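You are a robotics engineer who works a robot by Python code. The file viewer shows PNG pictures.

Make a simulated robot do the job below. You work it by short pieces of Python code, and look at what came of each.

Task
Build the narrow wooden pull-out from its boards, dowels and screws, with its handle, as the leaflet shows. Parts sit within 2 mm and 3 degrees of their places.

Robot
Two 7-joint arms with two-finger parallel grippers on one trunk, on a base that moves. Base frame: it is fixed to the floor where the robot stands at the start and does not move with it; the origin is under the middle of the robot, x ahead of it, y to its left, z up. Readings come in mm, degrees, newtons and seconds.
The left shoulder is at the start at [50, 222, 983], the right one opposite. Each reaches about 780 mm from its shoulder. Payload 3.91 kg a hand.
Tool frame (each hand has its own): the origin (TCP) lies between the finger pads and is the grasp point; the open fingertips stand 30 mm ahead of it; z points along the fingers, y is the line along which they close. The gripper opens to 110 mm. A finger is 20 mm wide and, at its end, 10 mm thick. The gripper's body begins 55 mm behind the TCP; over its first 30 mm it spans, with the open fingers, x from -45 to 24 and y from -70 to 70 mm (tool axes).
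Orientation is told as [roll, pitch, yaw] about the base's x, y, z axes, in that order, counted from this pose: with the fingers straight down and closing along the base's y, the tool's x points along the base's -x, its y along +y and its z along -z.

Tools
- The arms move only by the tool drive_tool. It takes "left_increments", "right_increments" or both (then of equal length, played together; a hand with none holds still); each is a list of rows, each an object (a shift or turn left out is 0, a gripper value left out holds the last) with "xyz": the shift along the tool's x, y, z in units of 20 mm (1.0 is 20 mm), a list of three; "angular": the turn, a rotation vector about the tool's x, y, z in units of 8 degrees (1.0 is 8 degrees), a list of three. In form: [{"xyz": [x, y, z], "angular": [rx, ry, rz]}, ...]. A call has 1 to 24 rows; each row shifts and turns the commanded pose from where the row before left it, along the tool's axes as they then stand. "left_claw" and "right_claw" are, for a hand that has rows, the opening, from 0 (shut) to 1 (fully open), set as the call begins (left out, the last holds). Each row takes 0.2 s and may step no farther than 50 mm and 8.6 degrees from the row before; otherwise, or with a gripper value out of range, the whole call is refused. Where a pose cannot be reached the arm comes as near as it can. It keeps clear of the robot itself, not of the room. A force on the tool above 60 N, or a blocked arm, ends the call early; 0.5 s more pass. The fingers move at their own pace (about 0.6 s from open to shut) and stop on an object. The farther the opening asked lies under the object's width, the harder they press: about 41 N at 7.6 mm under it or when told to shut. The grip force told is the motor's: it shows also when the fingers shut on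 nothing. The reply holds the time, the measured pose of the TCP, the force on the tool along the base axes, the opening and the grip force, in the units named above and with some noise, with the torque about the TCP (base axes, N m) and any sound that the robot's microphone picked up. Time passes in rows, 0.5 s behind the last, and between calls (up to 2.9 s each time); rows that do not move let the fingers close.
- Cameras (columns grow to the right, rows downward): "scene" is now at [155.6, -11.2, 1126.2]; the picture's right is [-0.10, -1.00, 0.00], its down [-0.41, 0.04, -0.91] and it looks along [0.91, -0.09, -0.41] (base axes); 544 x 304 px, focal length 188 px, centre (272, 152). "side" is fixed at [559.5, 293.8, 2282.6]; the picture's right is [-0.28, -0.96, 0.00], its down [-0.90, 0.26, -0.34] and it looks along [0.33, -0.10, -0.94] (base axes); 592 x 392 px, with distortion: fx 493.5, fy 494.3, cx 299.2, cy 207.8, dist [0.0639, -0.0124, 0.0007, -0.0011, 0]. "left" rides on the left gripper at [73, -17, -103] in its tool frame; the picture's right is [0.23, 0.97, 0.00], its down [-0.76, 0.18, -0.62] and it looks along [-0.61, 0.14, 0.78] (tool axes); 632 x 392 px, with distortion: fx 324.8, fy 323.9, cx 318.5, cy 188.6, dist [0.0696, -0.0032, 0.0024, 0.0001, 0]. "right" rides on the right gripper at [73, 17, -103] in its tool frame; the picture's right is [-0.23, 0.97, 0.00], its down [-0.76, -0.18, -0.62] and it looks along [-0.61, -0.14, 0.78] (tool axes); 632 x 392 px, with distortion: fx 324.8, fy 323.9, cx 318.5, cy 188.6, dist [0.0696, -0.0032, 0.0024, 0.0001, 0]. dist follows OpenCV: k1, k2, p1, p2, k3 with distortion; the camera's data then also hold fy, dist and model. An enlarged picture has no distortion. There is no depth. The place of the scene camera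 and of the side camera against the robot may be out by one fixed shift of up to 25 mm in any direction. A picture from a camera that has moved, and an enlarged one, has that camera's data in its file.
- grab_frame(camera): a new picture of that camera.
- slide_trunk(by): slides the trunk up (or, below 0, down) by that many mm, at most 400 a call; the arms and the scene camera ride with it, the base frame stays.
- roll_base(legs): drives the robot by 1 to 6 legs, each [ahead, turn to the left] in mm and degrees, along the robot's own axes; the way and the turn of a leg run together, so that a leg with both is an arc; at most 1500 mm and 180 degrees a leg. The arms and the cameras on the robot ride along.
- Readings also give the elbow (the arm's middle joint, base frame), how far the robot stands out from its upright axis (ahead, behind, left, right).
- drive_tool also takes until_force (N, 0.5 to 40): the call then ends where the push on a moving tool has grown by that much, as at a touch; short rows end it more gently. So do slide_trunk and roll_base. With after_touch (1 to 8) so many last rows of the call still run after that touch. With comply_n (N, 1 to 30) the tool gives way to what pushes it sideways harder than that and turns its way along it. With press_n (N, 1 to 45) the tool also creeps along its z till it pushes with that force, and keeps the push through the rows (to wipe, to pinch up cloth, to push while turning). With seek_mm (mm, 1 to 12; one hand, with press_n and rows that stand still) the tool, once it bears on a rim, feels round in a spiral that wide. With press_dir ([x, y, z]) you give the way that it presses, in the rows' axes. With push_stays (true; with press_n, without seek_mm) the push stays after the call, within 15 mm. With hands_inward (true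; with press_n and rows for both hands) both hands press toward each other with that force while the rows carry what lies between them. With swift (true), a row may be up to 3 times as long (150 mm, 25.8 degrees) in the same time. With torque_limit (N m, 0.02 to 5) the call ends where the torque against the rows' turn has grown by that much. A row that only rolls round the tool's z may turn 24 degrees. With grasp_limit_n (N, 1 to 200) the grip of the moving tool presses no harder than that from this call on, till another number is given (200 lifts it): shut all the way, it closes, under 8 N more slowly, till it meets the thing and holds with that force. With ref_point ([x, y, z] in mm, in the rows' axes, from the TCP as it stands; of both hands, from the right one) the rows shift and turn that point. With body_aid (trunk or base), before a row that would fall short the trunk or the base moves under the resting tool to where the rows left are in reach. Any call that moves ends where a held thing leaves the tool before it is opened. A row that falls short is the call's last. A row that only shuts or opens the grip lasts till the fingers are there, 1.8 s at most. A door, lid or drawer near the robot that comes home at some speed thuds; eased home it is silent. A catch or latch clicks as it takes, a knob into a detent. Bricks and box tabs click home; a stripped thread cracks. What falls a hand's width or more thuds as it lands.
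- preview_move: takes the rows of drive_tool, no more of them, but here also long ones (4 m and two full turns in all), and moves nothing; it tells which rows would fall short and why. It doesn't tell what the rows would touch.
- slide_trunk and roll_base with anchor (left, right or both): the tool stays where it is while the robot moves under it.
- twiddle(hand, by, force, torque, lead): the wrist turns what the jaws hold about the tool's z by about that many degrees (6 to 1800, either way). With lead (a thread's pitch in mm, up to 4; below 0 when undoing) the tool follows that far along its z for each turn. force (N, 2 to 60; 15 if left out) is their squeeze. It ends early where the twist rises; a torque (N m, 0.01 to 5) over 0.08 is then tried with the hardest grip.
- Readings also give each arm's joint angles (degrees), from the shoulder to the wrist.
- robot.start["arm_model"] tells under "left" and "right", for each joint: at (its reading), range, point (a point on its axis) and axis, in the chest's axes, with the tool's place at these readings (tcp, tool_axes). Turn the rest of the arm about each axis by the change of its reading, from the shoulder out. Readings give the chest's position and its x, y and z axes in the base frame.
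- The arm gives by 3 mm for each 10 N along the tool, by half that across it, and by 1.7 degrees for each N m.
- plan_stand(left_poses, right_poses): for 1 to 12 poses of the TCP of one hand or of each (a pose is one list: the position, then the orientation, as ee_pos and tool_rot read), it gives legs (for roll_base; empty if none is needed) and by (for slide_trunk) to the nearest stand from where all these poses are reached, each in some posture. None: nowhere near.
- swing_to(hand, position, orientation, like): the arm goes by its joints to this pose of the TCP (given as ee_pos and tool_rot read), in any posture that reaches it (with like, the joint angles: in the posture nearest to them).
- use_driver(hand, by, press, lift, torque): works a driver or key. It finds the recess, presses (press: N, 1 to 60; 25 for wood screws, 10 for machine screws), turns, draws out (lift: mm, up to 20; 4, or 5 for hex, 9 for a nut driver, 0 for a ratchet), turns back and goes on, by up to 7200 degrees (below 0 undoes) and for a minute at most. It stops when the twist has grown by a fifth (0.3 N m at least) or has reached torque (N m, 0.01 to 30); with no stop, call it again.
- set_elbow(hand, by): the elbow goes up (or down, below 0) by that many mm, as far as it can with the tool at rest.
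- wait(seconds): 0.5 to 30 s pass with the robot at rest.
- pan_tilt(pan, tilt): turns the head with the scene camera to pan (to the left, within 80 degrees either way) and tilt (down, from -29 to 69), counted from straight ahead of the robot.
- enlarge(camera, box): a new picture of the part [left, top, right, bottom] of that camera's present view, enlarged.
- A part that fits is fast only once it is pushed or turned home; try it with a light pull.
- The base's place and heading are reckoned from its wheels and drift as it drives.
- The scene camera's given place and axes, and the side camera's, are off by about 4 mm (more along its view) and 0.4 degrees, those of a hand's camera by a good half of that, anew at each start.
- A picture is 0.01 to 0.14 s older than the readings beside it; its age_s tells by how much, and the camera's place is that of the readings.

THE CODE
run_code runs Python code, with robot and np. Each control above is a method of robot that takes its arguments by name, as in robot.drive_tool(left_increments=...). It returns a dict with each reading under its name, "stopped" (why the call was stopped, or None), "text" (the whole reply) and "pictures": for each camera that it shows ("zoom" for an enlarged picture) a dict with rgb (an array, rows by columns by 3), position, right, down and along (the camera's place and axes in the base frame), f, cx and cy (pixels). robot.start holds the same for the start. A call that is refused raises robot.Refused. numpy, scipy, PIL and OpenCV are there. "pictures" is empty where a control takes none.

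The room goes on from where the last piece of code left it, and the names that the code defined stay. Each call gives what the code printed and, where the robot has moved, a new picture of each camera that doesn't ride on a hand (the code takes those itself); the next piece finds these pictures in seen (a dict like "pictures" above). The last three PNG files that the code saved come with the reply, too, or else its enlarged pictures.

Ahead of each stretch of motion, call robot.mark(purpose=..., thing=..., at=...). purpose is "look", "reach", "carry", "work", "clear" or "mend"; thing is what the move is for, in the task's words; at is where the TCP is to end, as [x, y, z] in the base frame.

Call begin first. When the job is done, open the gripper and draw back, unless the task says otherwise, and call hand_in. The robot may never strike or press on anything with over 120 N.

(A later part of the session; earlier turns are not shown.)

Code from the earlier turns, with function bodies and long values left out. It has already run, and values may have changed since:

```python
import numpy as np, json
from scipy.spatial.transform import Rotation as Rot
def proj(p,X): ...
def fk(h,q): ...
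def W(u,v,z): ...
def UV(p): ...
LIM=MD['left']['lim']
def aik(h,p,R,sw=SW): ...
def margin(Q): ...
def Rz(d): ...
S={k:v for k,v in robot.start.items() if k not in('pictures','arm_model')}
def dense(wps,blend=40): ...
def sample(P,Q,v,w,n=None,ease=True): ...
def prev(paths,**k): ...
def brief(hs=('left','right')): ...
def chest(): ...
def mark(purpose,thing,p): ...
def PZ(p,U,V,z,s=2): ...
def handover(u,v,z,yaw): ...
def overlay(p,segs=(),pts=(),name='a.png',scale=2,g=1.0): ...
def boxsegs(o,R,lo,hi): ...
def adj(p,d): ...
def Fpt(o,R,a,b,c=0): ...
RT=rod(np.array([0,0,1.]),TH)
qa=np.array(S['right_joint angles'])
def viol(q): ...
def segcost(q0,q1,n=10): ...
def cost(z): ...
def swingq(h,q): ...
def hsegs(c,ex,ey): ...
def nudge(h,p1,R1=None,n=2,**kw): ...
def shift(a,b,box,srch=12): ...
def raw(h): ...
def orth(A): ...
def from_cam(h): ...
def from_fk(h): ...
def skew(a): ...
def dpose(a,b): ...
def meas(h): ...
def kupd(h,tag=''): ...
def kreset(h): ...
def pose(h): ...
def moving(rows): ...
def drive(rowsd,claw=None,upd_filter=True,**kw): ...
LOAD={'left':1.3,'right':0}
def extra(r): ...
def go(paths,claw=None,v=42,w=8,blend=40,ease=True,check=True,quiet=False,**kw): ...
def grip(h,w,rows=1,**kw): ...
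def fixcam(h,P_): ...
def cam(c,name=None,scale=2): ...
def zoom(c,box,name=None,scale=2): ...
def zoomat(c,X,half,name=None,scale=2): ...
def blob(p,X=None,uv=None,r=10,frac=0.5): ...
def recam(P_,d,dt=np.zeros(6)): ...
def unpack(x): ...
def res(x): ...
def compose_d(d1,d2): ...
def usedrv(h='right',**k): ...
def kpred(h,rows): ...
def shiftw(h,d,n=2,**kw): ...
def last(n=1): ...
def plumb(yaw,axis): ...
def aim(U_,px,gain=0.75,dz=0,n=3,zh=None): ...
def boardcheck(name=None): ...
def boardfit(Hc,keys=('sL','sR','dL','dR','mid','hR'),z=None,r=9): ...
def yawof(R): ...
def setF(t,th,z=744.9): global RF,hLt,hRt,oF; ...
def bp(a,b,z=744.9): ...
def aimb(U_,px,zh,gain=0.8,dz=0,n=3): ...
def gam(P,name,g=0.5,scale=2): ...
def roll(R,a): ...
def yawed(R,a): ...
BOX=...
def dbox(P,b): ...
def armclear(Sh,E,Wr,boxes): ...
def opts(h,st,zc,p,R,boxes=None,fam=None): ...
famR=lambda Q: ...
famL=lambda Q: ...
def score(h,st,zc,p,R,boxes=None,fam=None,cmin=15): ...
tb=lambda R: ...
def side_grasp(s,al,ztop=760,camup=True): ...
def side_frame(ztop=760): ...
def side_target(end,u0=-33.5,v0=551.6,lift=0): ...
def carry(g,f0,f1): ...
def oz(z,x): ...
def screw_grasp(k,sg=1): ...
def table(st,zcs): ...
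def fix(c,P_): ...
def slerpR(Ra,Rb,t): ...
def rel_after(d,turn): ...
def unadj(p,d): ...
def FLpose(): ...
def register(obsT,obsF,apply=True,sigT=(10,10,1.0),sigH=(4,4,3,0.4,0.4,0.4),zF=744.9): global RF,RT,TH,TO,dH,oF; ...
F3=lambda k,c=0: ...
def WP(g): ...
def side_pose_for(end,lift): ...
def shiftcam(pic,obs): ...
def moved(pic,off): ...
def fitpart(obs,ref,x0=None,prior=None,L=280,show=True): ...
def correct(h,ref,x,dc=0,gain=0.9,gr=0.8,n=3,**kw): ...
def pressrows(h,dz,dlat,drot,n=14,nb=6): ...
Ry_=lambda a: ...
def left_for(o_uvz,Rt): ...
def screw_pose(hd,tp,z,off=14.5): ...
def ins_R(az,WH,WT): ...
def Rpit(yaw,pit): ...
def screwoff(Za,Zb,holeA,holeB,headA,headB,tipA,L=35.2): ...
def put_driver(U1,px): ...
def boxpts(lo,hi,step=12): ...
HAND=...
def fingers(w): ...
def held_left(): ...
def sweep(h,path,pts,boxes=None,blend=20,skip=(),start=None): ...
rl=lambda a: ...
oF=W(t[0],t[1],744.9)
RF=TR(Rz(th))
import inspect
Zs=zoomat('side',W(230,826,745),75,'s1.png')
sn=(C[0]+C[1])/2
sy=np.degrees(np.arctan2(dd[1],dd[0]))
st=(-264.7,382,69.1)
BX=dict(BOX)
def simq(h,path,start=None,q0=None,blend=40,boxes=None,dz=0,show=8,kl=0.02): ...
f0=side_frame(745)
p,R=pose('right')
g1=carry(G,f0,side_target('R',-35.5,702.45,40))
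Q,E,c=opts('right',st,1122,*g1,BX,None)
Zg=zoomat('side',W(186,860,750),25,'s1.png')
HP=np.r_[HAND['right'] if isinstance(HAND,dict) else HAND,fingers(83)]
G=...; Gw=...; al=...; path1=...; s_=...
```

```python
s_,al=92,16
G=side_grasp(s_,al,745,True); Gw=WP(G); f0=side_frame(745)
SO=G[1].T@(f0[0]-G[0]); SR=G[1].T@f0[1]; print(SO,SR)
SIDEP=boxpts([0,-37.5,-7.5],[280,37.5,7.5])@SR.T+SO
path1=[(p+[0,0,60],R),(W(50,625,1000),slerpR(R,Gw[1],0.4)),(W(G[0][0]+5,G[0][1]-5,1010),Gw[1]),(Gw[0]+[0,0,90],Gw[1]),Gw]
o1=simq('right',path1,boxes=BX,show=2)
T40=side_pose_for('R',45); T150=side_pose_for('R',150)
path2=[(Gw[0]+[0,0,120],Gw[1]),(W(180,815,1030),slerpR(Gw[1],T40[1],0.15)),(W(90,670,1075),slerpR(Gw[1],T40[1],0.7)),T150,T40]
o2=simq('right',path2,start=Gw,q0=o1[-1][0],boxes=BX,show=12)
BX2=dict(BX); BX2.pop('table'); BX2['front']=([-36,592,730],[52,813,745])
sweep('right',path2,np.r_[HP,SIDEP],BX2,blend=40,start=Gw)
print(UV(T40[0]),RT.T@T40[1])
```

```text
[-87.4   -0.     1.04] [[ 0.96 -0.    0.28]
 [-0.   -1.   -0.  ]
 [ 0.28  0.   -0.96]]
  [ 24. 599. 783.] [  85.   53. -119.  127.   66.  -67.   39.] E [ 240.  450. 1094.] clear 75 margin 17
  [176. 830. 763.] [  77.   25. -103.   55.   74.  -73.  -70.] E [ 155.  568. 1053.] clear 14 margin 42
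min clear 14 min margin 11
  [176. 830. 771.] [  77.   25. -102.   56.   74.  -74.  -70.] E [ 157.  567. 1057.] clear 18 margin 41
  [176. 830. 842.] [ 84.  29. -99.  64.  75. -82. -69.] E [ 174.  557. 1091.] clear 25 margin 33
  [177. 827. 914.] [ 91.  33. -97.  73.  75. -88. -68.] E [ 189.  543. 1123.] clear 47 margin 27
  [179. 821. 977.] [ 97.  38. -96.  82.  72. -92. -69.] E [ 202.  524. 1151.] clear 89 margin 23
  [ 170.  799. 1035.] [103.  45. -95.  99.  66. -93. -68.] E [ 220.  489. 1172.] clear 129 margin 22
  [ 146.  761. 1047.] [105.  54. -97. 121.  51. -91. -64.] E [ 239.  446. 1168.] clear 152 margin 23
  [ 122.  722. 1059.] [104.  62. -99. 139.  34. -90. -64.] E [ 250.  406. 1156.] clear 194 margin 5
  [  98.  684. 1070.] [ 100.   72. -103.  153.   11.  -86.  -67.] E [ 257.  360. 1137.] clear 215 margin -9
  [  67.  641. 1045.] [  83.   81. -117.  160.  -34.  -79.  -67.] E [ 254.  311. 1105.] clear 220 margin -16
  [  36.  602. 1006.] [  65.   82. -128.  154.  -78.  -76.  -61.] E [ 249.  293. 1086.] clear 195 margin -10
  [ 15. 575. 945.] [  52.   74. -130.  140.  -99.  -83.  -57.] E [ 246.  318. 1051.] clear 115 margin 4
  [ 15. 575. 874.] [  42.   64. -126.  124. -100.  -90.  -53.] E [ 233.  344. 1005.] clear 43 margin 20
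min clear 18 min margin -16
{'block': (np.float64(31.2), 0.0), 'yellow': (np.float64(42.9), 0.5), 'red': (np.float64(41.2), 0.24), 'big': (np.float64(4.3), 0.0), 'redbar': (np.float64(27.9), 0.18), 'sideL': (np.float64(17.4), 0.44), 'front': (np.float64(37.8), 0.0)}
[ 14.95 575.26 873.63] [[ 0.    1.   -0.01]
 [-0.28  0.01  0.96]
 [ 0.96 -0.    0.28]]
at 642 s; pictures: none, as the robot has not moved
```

```python
path2=[(Gw[0]+[0,0,130],Gw[1]),(W(195,815,1030),slerpR(Gw[1],T40[1],0.12)),(W(225,690,1065),slerpR(Gw[1],T40[1],0.6)),(W(190,590,975),slerpR(Gw[1],T40[1],0.92)),(W(60,575,895),T40[1]),T40]
o2=simq('right',path2,start=Gw,q0=o1[-1][0],boxes=BX,show=14)
sweep('right',path2,np.r_[HP,SIDEP],BX2,blend=40,start=Gw)
print(prev({'right':path1})['text'][:400])
print(prev({'right':path1+path2})['text'][:600])
```

```text
[176. 830. 771.] [  77.   25. -102.   56.   74.  -74.  -70.] E [ 157.  567. 1057.] clear 18 margin 41
  [176. 830. 834.] [  83.   29. -100.   64.   75.  -81.  -69.] E [ 173.  558. 1087.] clear 25 margin 34
  [178. 829. 898.] [ 89.  32. -97.  69.  76. -88. -69.] E [ 184.  549. 1116.] clear 42 margin 27
  [185. 823. 961.] [ 95.  36. -96.  77.  74. -91. -70.] E [ 198.  531. 1144.] clear 84 margin 24
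  [ 195.  811. 1023.] [102.  42. -94.  86.  71. -93. -73.] E [ 212.  505. 1168.] clear 132 margin 22
  [ 204.  778. 1040.] [104.  54. -95. 105.  60. -88. -73.] E [ 239.  448. 1166.] clear 146 margin 27
  [ 212.  744. 1050.] [103.  67. -96. 121.  46. -81. -75.] E [ 254.  384. 1151.] clear 174 margin 23
  [ 221.  706. 1060.] [100.  83. -97. 134.  29. -66. -80.] E [ 253.  301. 1129.] clear 177 margin 10
  [ 218.  669. 1046.] [  92.   98. -102.  141.    1.  -47.  -73.] E [ 229.  228. 1117.] clear 177 margin 3
  [ 203.  628. 1009.] [  90.  108. -121.  139.  -54.  -36.  -43.] E [ 202.  181. 1111.] clear 141 margin 5
  [179. 592. 970.] [  86.  107. -136.  132.  -97.  -50.  -18.] E [ 202.  181. 1112.] clear 141 margin 11
  [126. 583. 936.] [  80.   92. -146.  131.  -99.  -70.  -29.] E [ 236.  245. 1105.] clear 114 margin 1
  [ 72. 577. 903.] [  65.   74. -145.  128.  -98.  -88.  -42.] E [ 251.  327. 1068.] clear 74 margin 2
  [ 15. 575. 874.] [  51.   60. -137.  124.  -97.  -95.  -53.] E [ 235.  371. 1009.] clear 43 margin 10
min clear 18 min margin -1
{'block': (np.float64(31.2), 0.0), 'yellow': (np.float64(27.0), 0.67), 'red': (np.float64(9.1), 0.62), 'big': (np.float64(4.3), 0.0), 'redbar': (np.float64(27.9), 0.17), 'sideL': (np.float64(26.8), 0.0), 'front': (np.float64(37.8), 0.0)}
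every row is in reach
every row is in reach
at 644 s; pictures: scene, side
```

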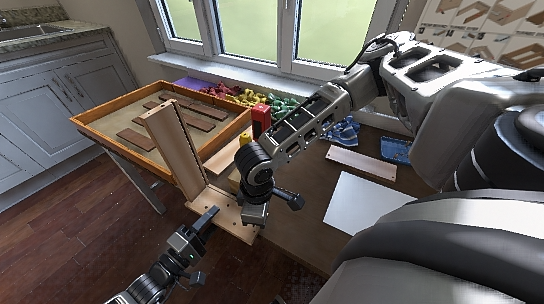

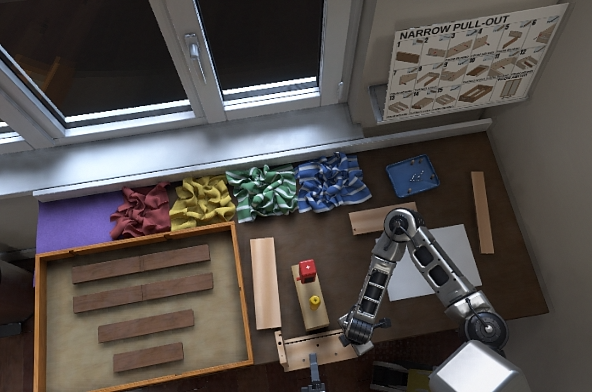

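```python
p,R=pose('right'); mark('work','dowel',p+[0,0,2])
r=drive({'right':[{'xyz':[0,0,-0.1]},{},{},{}]}); print(S['right_mean force'],S['right_ft_force']); brief()
```

```text
[1.29, -2.32, -2.4] [0.8, -2.2, -2.5]
left: uvz [-29.66 724.83 719.85] z_ax [ 1.   -0.07  0.01] x_ax [-0.07 -1.   -0.  ] F [-1.8   1.04  3.9 ] T [-0.03 -0.09 -0.01] w 50.4 g 41.1
    q [40.9, 15.0, -99.0, 63.3, -141.8, -37.2, -80.6] elbow [-443.4   708.81  903.3 ]
right: uvz [ 23.94 599.52 775.59] z_ax [ 0. -0. -1.] x_ax [ 0.34 -0.94  0.  ] F [ 0.99 -2.12 -2.5 ] T [-0.02 -0.09 -0.04] w 6.1 g 41.1
    q [83.7, 52.5, -119.2, 126.6, 64.8, -65.9, 39.8] elbow [ 239.74  454.27 1092.1 ]
at 645 s; pictures: scene, side
```

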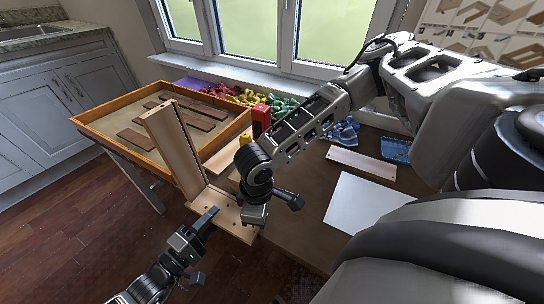

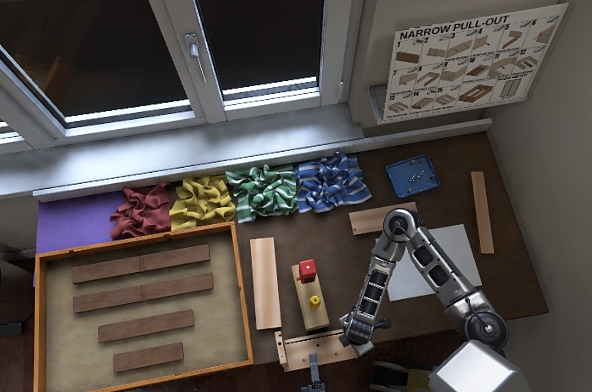

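```python
mark('clear','dowel',pose('right')[0]+[0,0,60])
r=drive({'right':[{}]},{'right':83}); kreset('right')
p,R=pose('right')
pre=(Gw[0]+[0,0,60],Gw[1])
path1=[(p+[0,0,60],R),(W(50,625,1000),slerpR(R,Gw[1],0.4)),(W(G[0][0]+5,G[0][1]-5,1010),Gw[1]),pre]
mark('reach','second side',Gw[0])
r=go({'right':path1},v=40)
Hc=cam('right','h.png')
print(UV(np.array(S['right_elbow'])))
for s2,w_ in ((0,-37.5),(0,37.5),(92,-37.5),(92,37.5)):
    X=sn+Rz(sy)@[s2,w_,0]; print(s2,w_,(proj(Hc,W(*X))*2).round())
```

```text
right: uvz [175.82 829.68 822.18] z_ax [ 0.28 -0.02 -0.96] x_ax [ 0.96 -0.06  0.28] F [-0.62  0.15  0.5 ] T [0.01 0.   0.04] w 83.1 g 0.0
    q [87.1, 27.3, -110.4, 62.9, 81.9, -75.1, -67.6] elbow [ 167.78  562.26 1099.1 ]
[ 167.78  562.26 1099.1 ]
0 -37.5 [803. 477.]
0 37.5 [590. 508.]
92 -37.5 [764. 207.]
92 37.5 [518. 258.]
at 650 s; pictures: scene, side, h.png
```

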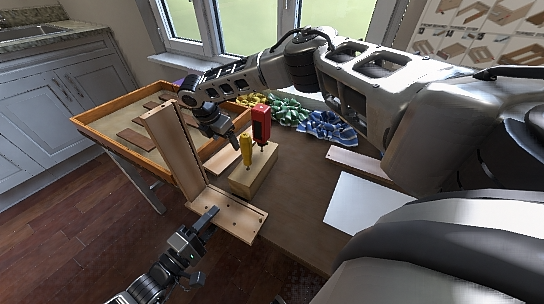

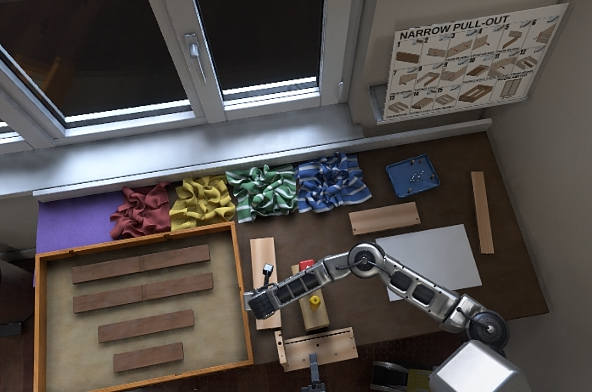

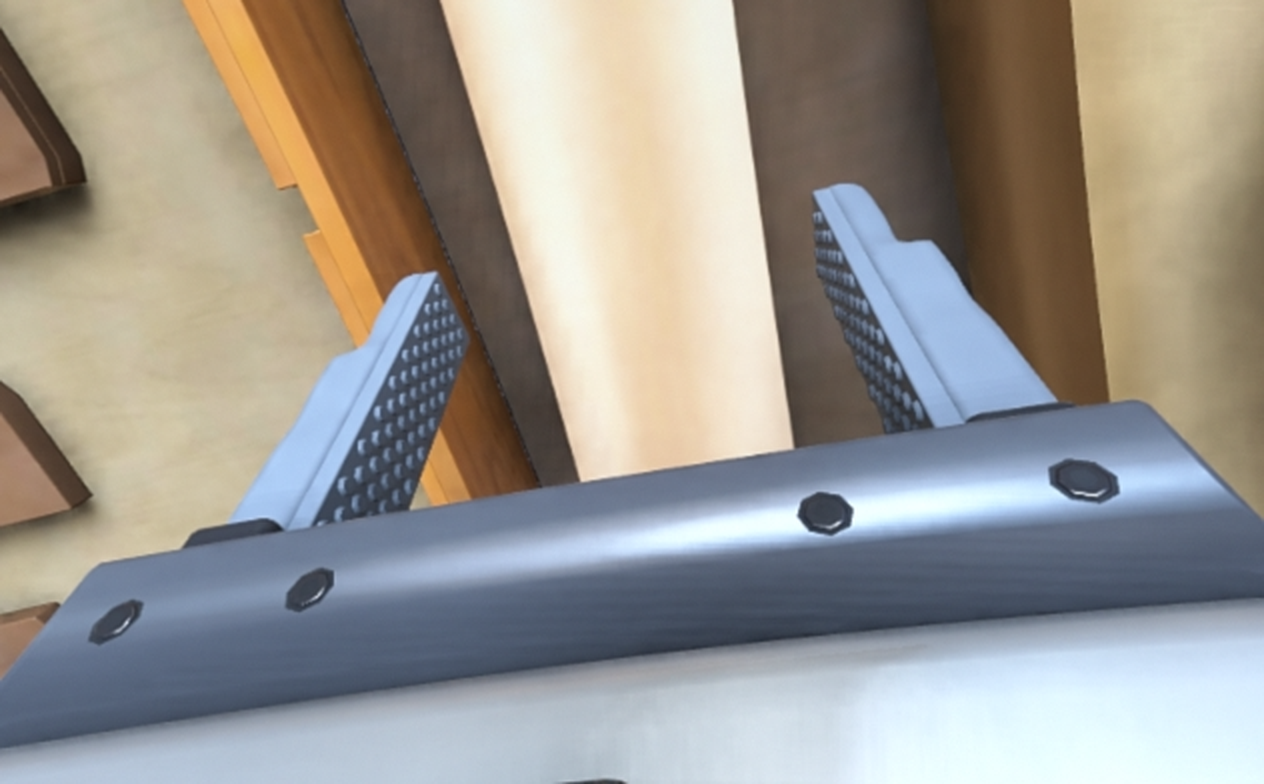

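```python
Zc=zoomat('scene',W(160,740,970),60,'s2.png')
e1=[PZ(Hc,*q,745) for q in ((440,2),(578,478))]; e2=[PZ(Hc,*q,745) for q in ((733,2),(793,445))]
for e in e1+e2: print((Rz(sy).T@(e-sn)).round(2))
o1=simq('right',[Gw],boxes=BX,show=2)
```

```text
[160.9   38.16   0.  ]
[13.01 38.82  0.  ]
[144.23 -36.46   0.  ]
[ 12.89 -35.76   0.  ]
  [176. 830. 815.] [  86.   27. -110.   62.   81.  -74.  -67.] E [ 168.  567. 1098.] clear 25 margin 37
  [176. 830. 763.] [  79.   24. -110.   55.   79.  -70.  -69.] E [ 154.  573. 1066.] clear 18 margin 37
min clear 18 min margin 37
at 652 s; pictures: s2.png
```

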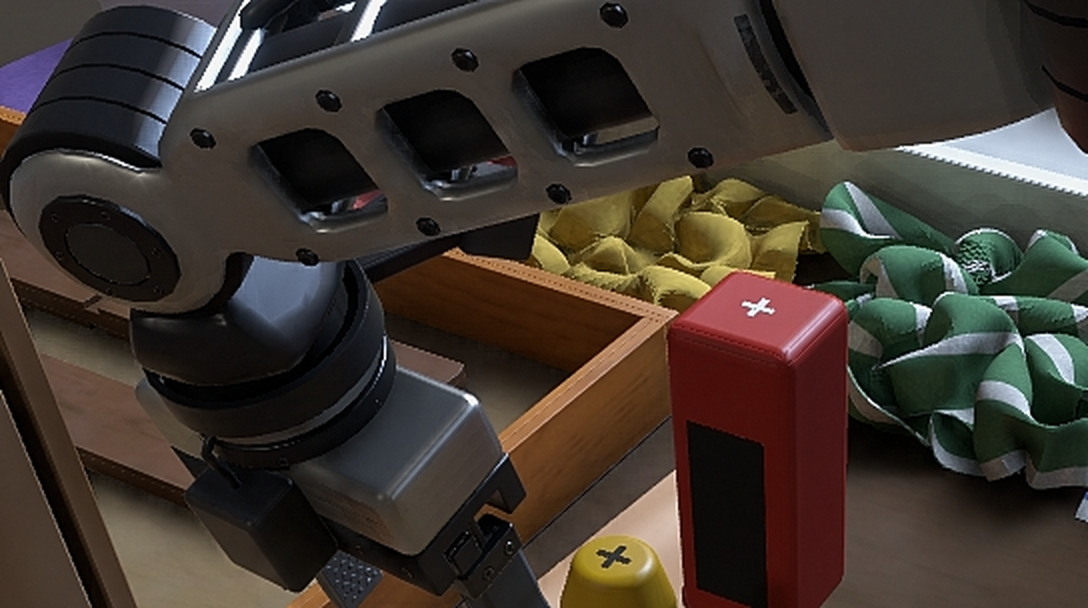

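```python
sn=sn+Rz(sy)@[0,1.0,0]; G=side_grasp(s_,al,745,True); Gw=WP(G); f0=side_frame(745)
r=go({'right':[(Gw[0]+[0,0,18],Gw[1])]},v=22,quiet=True); brief(['right'])
r=go({'right':[(Gw[0]+[0,0,0.3],Gw[1])]},v=6,until_force=5)
Zc=zoomat('scene',W(160,760,900),70,'s2.png'); Hc=cam('right','h.png')
```

```text
right: uvz [176.54 832.39 781.19] z_ax [ 0.27 -0.02 -0.96] x_ax [ 0.96 -0.06  0.27] F [0.4  0.04 0.4 ] T [-0.02 -0.   -0.02] w 83.1 g 0.0
    q [81.8, 24.7, -109.8, 56.5, 80.9, -71.2, -69.5] elbow [ 157.19  571.65 1073.8 ]
right: uvz [176.45 832.26 763.83] z_ax [ 0.28 -0.02 -0.96] x_ax [ 0.96 -0.06  0.28] F [ 0.75 -0.53 -0.4 ] T [-0.    0.02 -0.03] w 83.1 g 0.0
    q [79.7, 23.2, -110.1, 54.1, 79.8, -69.8, -69.4] elbow [ 150.29  573.64 1066.8 ]
at 657 s; pictures: scene, side, s2.png, h.png
```

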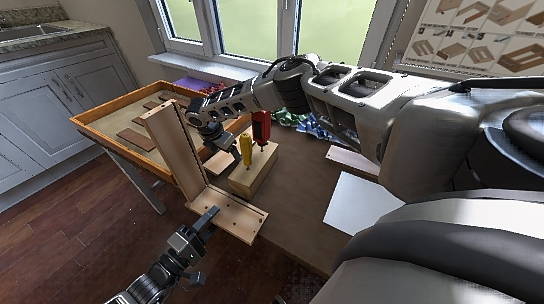

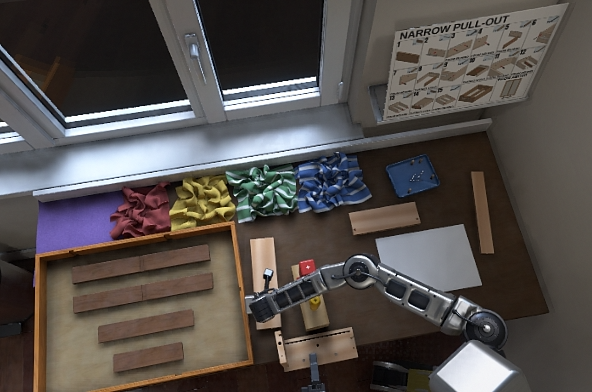

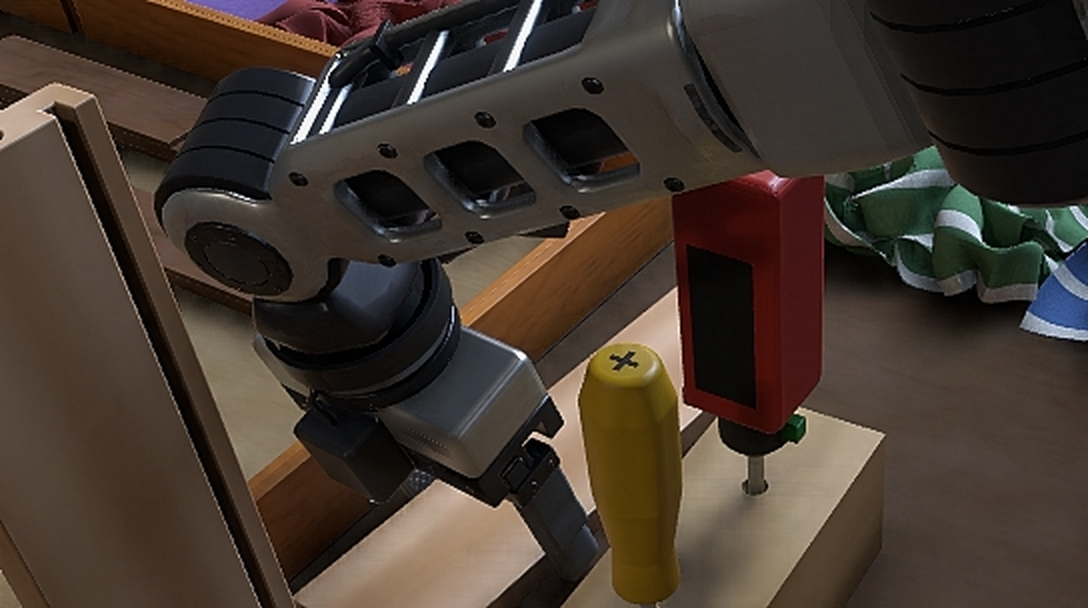

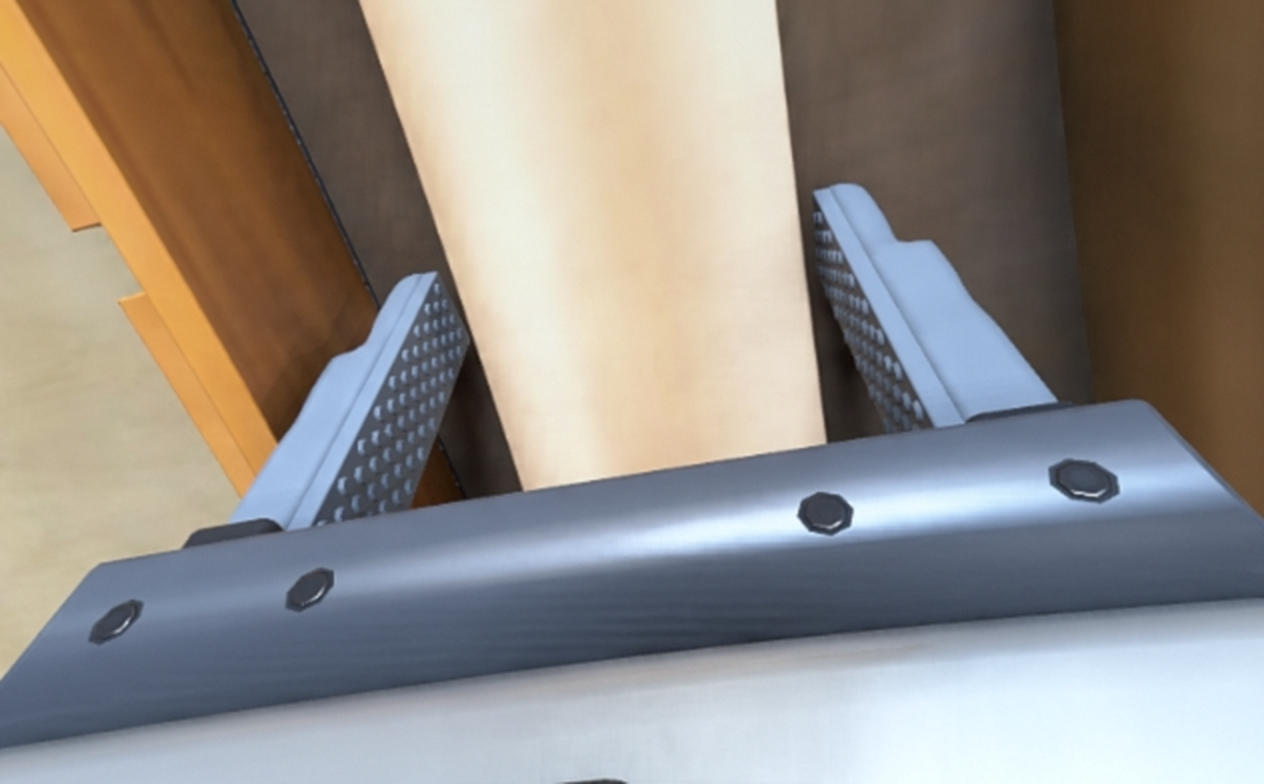

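```python
grip('right',0)
p,R=pose('right'); Gp=UV(p); GR=RT.T@R
f0=side_frame(745); SO=GR.T@(f0[0]-Gp); SO[1]=0; SR=GR.T@f0[1]; print(SO,SR)
SIDEP=boxpts([0,-37.5,-7.5],[280,37.5,7.5])@SR.T+SO
HP=np.r_[HAND['right'] if isinstance(HAND,dict) else HAND,fingers(75)]
T40=side_pose_for('R',45)
path2=[(p+[0,0,130],R),(W(200,820,1035),slerpR(R,T40[1],0.1)),(W(270,700,1080),slerpR(R,T40[1],0.55)),(W(235,590,1010),slerpR(R,T40[1],0.92)),(W(70,572,890),T40[1]),T40]
o2=simq('right',path2,boxes=BX,show=14)
sweep('right',path2,np.r_[HP,SIDEP],BX2,blend=40)
print(prev({'right':path2})['text'][:600])
```

```text
right width 74.8 grip 40.8 F [-0.31 -1.03 -0.4 ] T [0.02 0.04 0.02]
[-88.17   0.     1.77] [[ 0.96  0.    0.28]
 [ 0.   -1.    0.  ]
 [ 0.28 -0.   -0.96]]
  [176. 832. 772.] [  81.   24. -110.   56.   80.  -71.  -69.] E [ 155.  574. 1071.] clear 23 margin 37
  [176. 832. 843.] [  88.   28. -106.   64.   80.  -79.  -68.] E [ 172.  563. 1106.] clear 26 margin 36
  [180. 830. 915.] [  94.   32. -103.   70.   81.  -86.  -69.] E [ 184.  550. 1139.] clear 53 margin 29
  [190. 825. 977.] [ 101.   36. -101.   76.   79.  -90.  -71.] E [ 196.  532. 1166.] clear 100 margin 25
  [ 208.  807. 1039.] [ 107.   43. -100.   87.   73.  -90.  -74.] E [ 216.  493. 1188.] clear 149 margin 25
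  [ 230.  768. 1055.] [ 109.   59. -101.  108.   59.  -83.  -76.] E [ 246.  420. 1177.] clear 168 margin 32
  [ 253.  729. 1069.] [ 108.   76. -100.  122.   44.  -71.  -83.] E [ 257.  337. 1149.] clear 183 margin 22
  [ 266.  693. 1074.] [ 104.   91. -101.  130.   29.  -54.  -88.] E [ 244.  261. 1123.] clear 183 margin 14
  [ 254.  650. 1048.] [ 101.  107. -112.  135.   -8.  -30.  -73.] E [ 208.  189. 1103.] clear 149 margin 9
  [ 240.  607. 1020.] [ 133.  136. -140.  131.  -57.    4.  -56.] E [114. 148. 972.] clear 108 margin 7
  [191. 585. 978.] [ 143.  162. -144.  129.  -54.   30.  -81.] E [  2. 174. 890.] clear 105 margin -15
  [140. 580. 941.] [ 141.  173. -150.  129.  -50.   37.  -97.] E [-57. 176. 885.] clear 109 margin -26
  [ 81. 574. 900.] [ 137.  181. -157.  126.  -46.   44. -115.] E [-105.  175.  894.] clear 70 margin -34
  [ 15. 574. 874.] [ 131.  186. -168.  124.  -44.   47. -130.] E [-141.  168.  914.] clear 43 margin -39
min clear 23 min margin -39
{'block': (np.float64(37.0), 0.0), 'red': (np.float64(17.0), 0.62), 'big': (np.float64(6.4), 0.0), 'redbar': (np.float64(33.2), 0.08), 'sideL': (np.float64(26.7), 0.0), 'front': (np.float64(37.9), 0.0)}
every row is in reach
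at 661 s; pictures: scene, side
```

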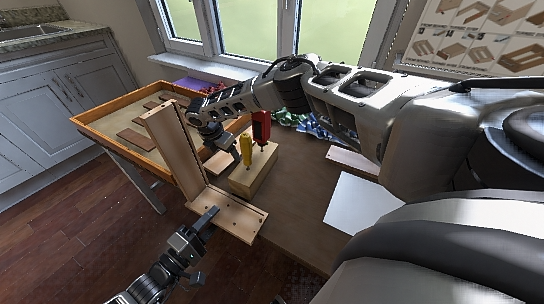

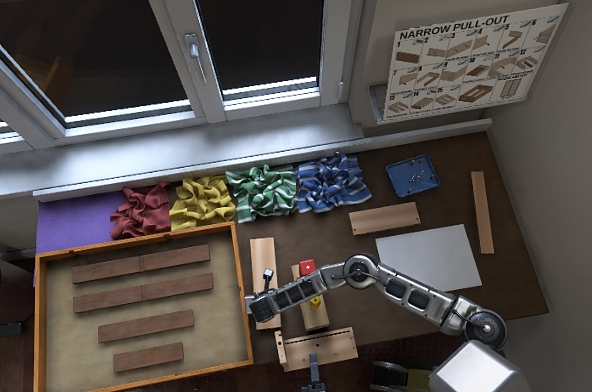

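```python
sl=lambda t:slerpR(R,T40[1],t)
for path2 in ([(p+[0,0,130],R),(W(180,825,1025),sl(0.03)),(W(170,610,1025),sl(0.2)),(W(110,575,905),sl(0.55)),T40],
              [(p+[0,0,130],R),(W(180,825,1025),sl(0.03)),(W(170,600,1030),sl(0.2)),(W(120,570,880),sl(0.5)),(W(40,572,870),sl(0.9)),T40]):
    o2=simq('right',path2,boxes=BX,show=14)
    sweep('right',path2,np.r_[HP,SIDEP],BX2,blend=40)
    print(prev({'right':path2})['text'][:600])
```

```text
[176. 832. 772.] [  81.   24. -110.   56.   80.  -71.  -69.] E [ 155.  574. 1071.] clear 23 margin 37
  [176. 832. 835.] [  87.   28. -107.   63.   80.  -78.  -68.] E [ 171.  564. 1103.] clear 26 margin 37
  [177. 832. 899.] [  93.   30. -104.   68.   81.  -85.  -69.] E [ 180.  556. 1131.] clear 44 margin 30
  [178. 828. 963.] [  99.   32. -101.   71.   82.  -91.  -70.] E [ 185.  546. 1159.] clear 90 margin 24
  [ 179.  809. 1020.] [105.  37. -99.  78.  82. -96. -70.] E [ 198.  524. 1183.] clear 137 margin 19
  [ 176.  746. 1025.] [107.  50. -99. 101.  79. -97. -64.] E [ 231.  464. 1183.] clear 147 margin 18
  [ 173.  683. 1025.] [109.  62. -98. 120.  74. -98. -61.] E [ 250.  404. 1173.] clear 181 margin 17
  [ 166.  613. 1016.] [109.  77. -98. 141.  65. -98. -61.] E [ 256.  329. 1149.] clear 226 margin 3
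  [144. 595. 973.] [  98.   83. -107.  155.   34.  -92.  -57.] E [ 254.  301. 1125.] clear 213 margin -11
  [122. 582. 929.] [  78.   83. -122.  158.  -13.  -89.  -51.] E [ 252.  296. 1102.] clear 215 margin -14
  [ 97. 575. 901.] [  62.   77. -130.  151.  -48.  -92.  -48.] E [ 252.  314. 1074.] clear 176 margin -7
  [ 70. 575. 892.] [  53.   71. -131.  143.  -69.  -94.  -49.] E [ 247.  330. 1047.] clear 128 margin 1
  [ 42. 574. 883.] [  47.   67. -130.  133.  -86.  -93.  -51.] E [ 241.  340. 1023.] clear 83 margin 11
  [ 15. 574. 874.] [  43.   63. -128.  124. -100.  -91.  -53.] E [ 234.  349. 1006.] clear 43 margin 19
min clear 23 min margin -14
{'block': (np.float64(37.0), 0.0), 'yellow': (np.float64(40.0), 0.66), 'red': (np.float64(31.9), 0.42), 'big': (np.float64(6.4), 0.0), 'redbar': (np.float64(33.2), 0.09), 'sideL': (np.float64(26.7), 0.0), 'front': (np.float64(37.9), 0.0)}
right hand would fall short: row 10, 11, 12, 13, 14, 15, 16, 17, 18, 19, 20 (row 10: joint 4 at its end (1 is at the shoulder); short by 12.0 mm and 3.0 degrees; another posture of the arm reaches the last pose; with body_aid the robot looks for a place from which the rows are in reach)
  [176. 832. 772.] [  81.   24. -110.   56.   80.  -71.  -69.] E [ 155.  574. 1071.] clear 23 margin 37
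  [176. 832. 835.] [  87.   28. -107.   63.   80.  -78.  -68.] E [ 171.  564. 1103.] clear 26 margin 37
  [177. 831. 907.] [  93.   31. -103.   68.   81.  -86.  -69.] E [ 181.  555. 1135.] clear 49 margin 29
  [179. 828. 970.] [  99.   32. -101.   71.   82.  -92.  -70.] E [ 186.  546. 1162.] clear 96 margin 23
  [ 179.  802. 1023.] [105.  38. -99.  81.  82. -97. -69.] E [ 202.  518. 1185.] clear 140 margin 18
  [ 176.  731. 1027.] [108.  52. -98. 105.  78. -98. -63.] E [ 236.  451. 1182.] clear 154 margin 17
  [ 173.  668. 1028.] [110.  65. -98. 124.  74. -99. -61.] E [ 253.  390. 1171.] clear 193 margin 16
  [ 167.  607. 1020.] [110.  78. -97. 141.  67. -99. -61.] E [ 256.  323. 1149.] clear 231 margin 3
  [148. 587. 965.] [  97.   85. -107.  155.   35.  -91.  -57.] E [ 252.  291. 1123.] clear 211 margin -11
  [126. 574. 899.] [  73.   82. -125.  154.  -18.  -88.  -47.] E [ 252.  299. 1096.] clear 210 margin -10
  [101. 570. 878.] [  59.   75. -130.  147.  -48.  -92.  -44.] E [ 251.  321. 1066.] clear 157 margin -3
  [ 75. 571. 874.] [  51.   70. -131.  140.  -68.  -94.  -46.] E [ 246.  332. 1041.] clear 115 margin 4
  [ 46. 572. 871.] [  45.   66. -129.  131.  -86.  -94.  -49.] E [ 239.  340. 1019.] clear 71 margin 13
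  [ 15. 574. 874.] [  42.   63. -127.  124. -100.  -91.  -53.] E [ 234.  347. 1005.] clear 43 margin 20
min clear 23 min margin -13
{'block': (np.float64(37.0), 0.0), 'yellow': (np.float64(36.6), 0.74), 'red': (np.float64(23.0), 0.7), 'big': (np.float64(6.4), 0.0), 'redbar': (np.float64(33.2), 0.08), 'sideL': (np.float64(26.7), 0.0), 'front': (np.float64(35.8), 0.92)}
right hand would fall short: row 11, 12, 13, 14, 15, 16, 17, 18, 19, 20, 21 (row 11: joint 4 at its end (1 is at the shoulder); short by 39.0 mm and 9.0 degrees; another posture of the arm reaches the last pose; with body_aid the robot looks for a place from which the rows are in reach)
at 663 s; pictures: scene, side
```

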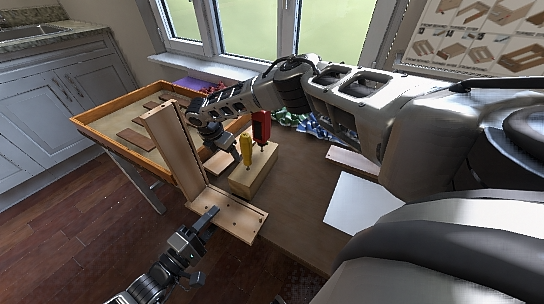

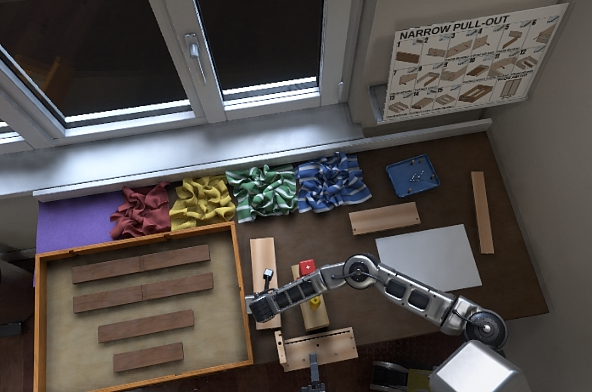

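```python
import io,contextlib,time
def quiet(f,*a,**k):
    with contextlib.redirect_stdout(io.StringIO()): return f(*a,**k)
PT=np.r_[HP,SIDEP]; BX3={k:BX[k] for k in ('block','yellow','red','back','sideL')}; BX3['front']=([-36,592,730],[52,813,766]); BX3['table']=BOX['table']
def mk(x): return [(p+[0,0,130],R),(W(185,822,1030),sl(0.03)),(W(*x[0:3]),sl(x[3])),(W(*x[4:7]),sl(x[7])),(W(*x[8:11]),sl(x[11])),T40]
def cost(x):
    P2=mk(x); o=quiet(simq,'right',P2[2:],start=P2[1],q0=qa,boxes=BX,show=1); Q=np.array([a[0] for a in o])
    m=min(min(a[3] for a in o),(-Q[:,5]).min()-25)
    c=min(v[0] for v in quiet(sweep,'right',P2[2:],PT[::3],BX3,blend=40,start=P2[1]).values())
    Lp=sum(np.linalg.norm(P2[i+1][0]-P2[i][0]) for i in range(len(P2)-1))
    return -min(m,12)-0.5*min(c,22)+Lp/150,m,c
qa=quiet(simq,'right',mk(np.array([0]*12))[:2],boxes=BX)[-1][0]
x=np.array([225,610,1030,0.2,230,575,890,0.5,110,572,850,0.85]); t0=time.time(); best=cost(x); print(best,time.time()-t0)
rng=np.random.default_rng(0); sg=np.array([20,15,10,0.08]*3)
while time.time()-t0<40:
    y=x+rng.normal(size=12)*sg*(rng.random(12)<0.4); y[[3,7,11]]=np.clip(y[[3,7,11]],0,1); c=cost(y)
    if c[0]<best[0]: x,best=y,c
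print(x.round(2),best)
path2=mk(x); o2=simq('right',path2,boxes=BX,show=14); sweep('right',path2,PT,BX2,blend=40); print(prev({'right':path2})['text'][:600])
```

```text
(np.float64(1.2931647876578811), np.float64(-0.48222005919981825), np.float64(8.0)) 0.28522658348083496
[ 258.65  619.07 1033.64    0.15  286.21  586.67  851.99    0.38  127.47  559.25  873.4     0.98] (np.float64(-17.56412745436818), np.float64(12.541471991003704), np.float64(23.4))
  [176. 832. 772.] [  81.   24. -110.   56.   80.  -71.  -69.] E [ 155.  574. 1071.] clear 23 margin 37
  [176. 832. 851.] [  88.   29. -106.   64.   80.  -80.  -68.] E [ 174.  562. 1110.] clear 26 margin 35
  [179. 829. 931.] [  96.   32. -102.   69.   82.  -88.  -69.] E [ 184.  550. 1145.] clear 66 margin 27
  [ 185.  821. 1009.] [103.  34. -99.  73.  83. -95. -72.] E [ 191.  535. 1178.] clear 132 margin 20
  [ 207.  761. 1031.] [107.  48. -98.  91.  80. -97. -71.] E [ 228.  472. 1184.] clear 161 margin 18
  [ 234.  686. 1032.] [109.  65. -98. 109.  76. -97. -73.] E [ 253.  388. 1168.] clear 201 margin 18
  [ 261.  619. 1013.] [108.  84. -98. 124.  67. -92. -80.] E [ 253.  296. 1137.] clear 198 margin 20
  [273. 602. 937.] [  96.   95. -106.  131.   43.  -70.  -78.] E [ 238.  245. 1118.] clear 152 margin 13
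  [280. 587. 862.] [  83.   97. -118.  129.    4.  -50.  -59.] E [ 231.  230. 1116.] clear 156 margin 15
  [241. 579. 858.] [  75.   97. -128.  131.  -40.  -53.  -36.] E [ 231.  228. 1117.] clear 150 margin 13
  [202. 572. 863.] [  66.   92. -132.  128.  -68.  -66.  -25.] E [ 238.  247. 1109.] clear 112 margin 15
  [158. 565. 869.] [  57.   84. -133.  122.  -90.  -80.  -25.] E [ 246.  277. 1089.] clear 72 margin 14
  [ 94. 564. 874.] [  49.   76. -130.  120. -101.  -88.  -36.] E [ 247.  307. 1055.] clear 46 margin 17
  [ 15. 574. 874.] [  40.   64. -124.  124. -100.  -89.  -53.] E [ 233.  341. 1004.] clear 43 margin 20
min clear 23 min margin 13
{'block': (np.float64(37.0), 0.0), 'red': (np.float64(29.6), 0.48), 'big': (np.float64(6.4), 0.0), 'redbar': (np.float64(33.2), 0.07), 'sideL': (np.float64(26.7), 0.0), 'front': (np.float64(37.9), 0.0)}
every row is in reach
at 665 s; pictures: scene, side
```

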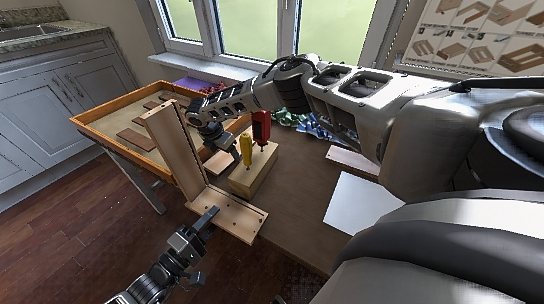

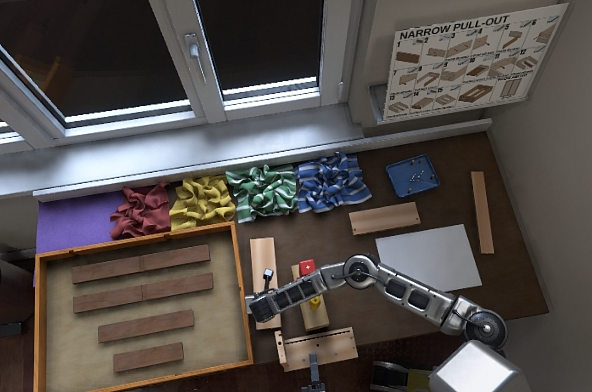

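```python
mark('carry','second side',side_pose_for('R',0)[0]); LOAD['right']=1.9
r=go({'right':[path2[0],(W(181,826,1000),sl(0.02))]},v=30)
pp,RR=pose('right')
Zc=zoomat('scene',pp+RR@(SO+SR@[140,0,0]),95,'s2.png')
for X in ((0,-37.5,7.5),(0,37.5,7.5),(280,-37.5,7.5),(280,-37.5,-7.5)): print(X,(proj(Zc,pp+RR@(SO+SR@np.array(X)))*2).round())
```

```text
right: uvz [180.3  825.81 999.06] z_ax [ 0.3   0.01 -0.95] x_ax [ 0.95 -0.05  0.3 ] F [-0.36 -0.43 -2.1 ] T [-0.    0.12 -0.03] w 74.8 g 40.8
    q [105.5, 31.8, -105.6, 69.9, 87.9, -91.9, -71.7] elbow [ 180.6   542.43 1180.  ]
(0, -37.5, 7.5) [383. 445.]
(0, 37.5, 7.5) [259. 392.]
(280, -37.5, 7.5) [760. 211.]
(280, -37.5, -7.5) [760. 238.]
at 668 s; pictures: scene, side, s2.png
```

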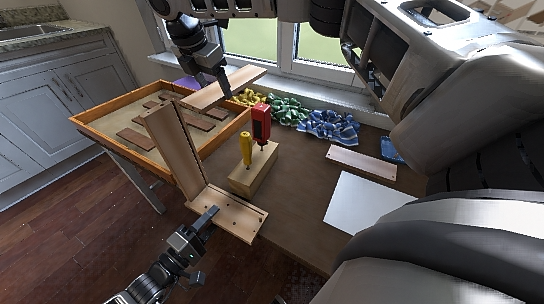

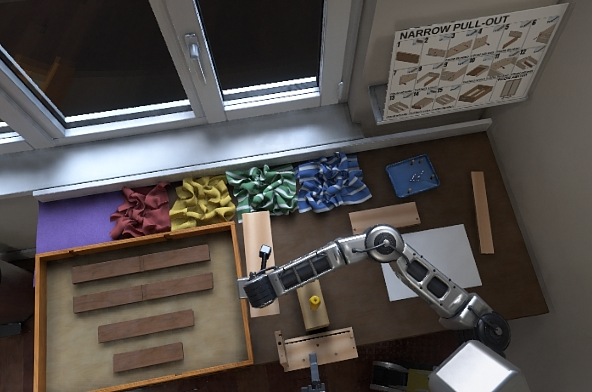

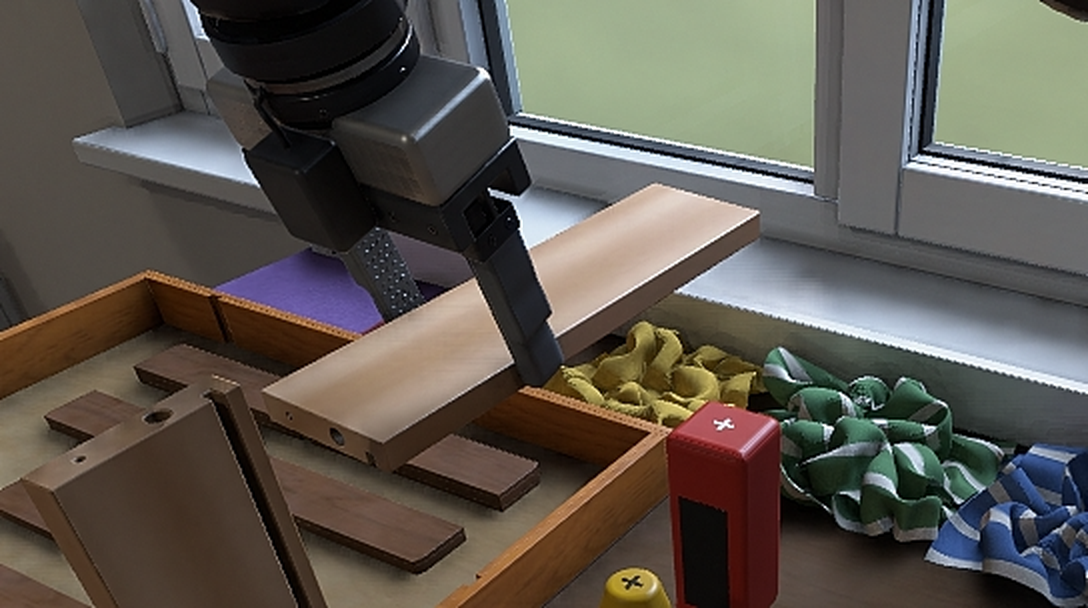

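```python
T30=side_pose_for('R',30)
P3=[(W(205,775,1035),sl(0.05))]+path2[2:5]+[side_pose_for('R',42),T30]
sweep('right',P3,PT,BX2,blend=40)
r=go({'right':P3},v=36,w=7)
Zc=zoomat('scene',Fpt(oF,RF,-60,45,30),48,'s2.png'); Zs=zoomat('side',Fpt(oF,RF,-10,45,100),70,'s1.png'); Hc=cam('right','h.png')
```

```text
{'block': (np.float64(42.6), 0.5), 'red': (np.float64(29.7), 0.32), 'sideL': (np.float64(44.8), 0.0), 'front': (np.float64(29.9), 0.99)}
right: uvz [ 16.31 570.97 859.38] z_ax [-0.01  0.96  0.28] x_ax [-0.01 -0.28  0.96] F [ 0.37 -0.77 -2.9 ] T [-0.06 -0.01  0.  ] w 74.8 g 40.8
    q [37.0, 63.1, -121.9, 120.5, -101.3, -89.6, -50.8] elbow [230.17 336.24 996.8 ]
at 677 s; pictures: scene, side, s2.png, s1.png, h.png
```

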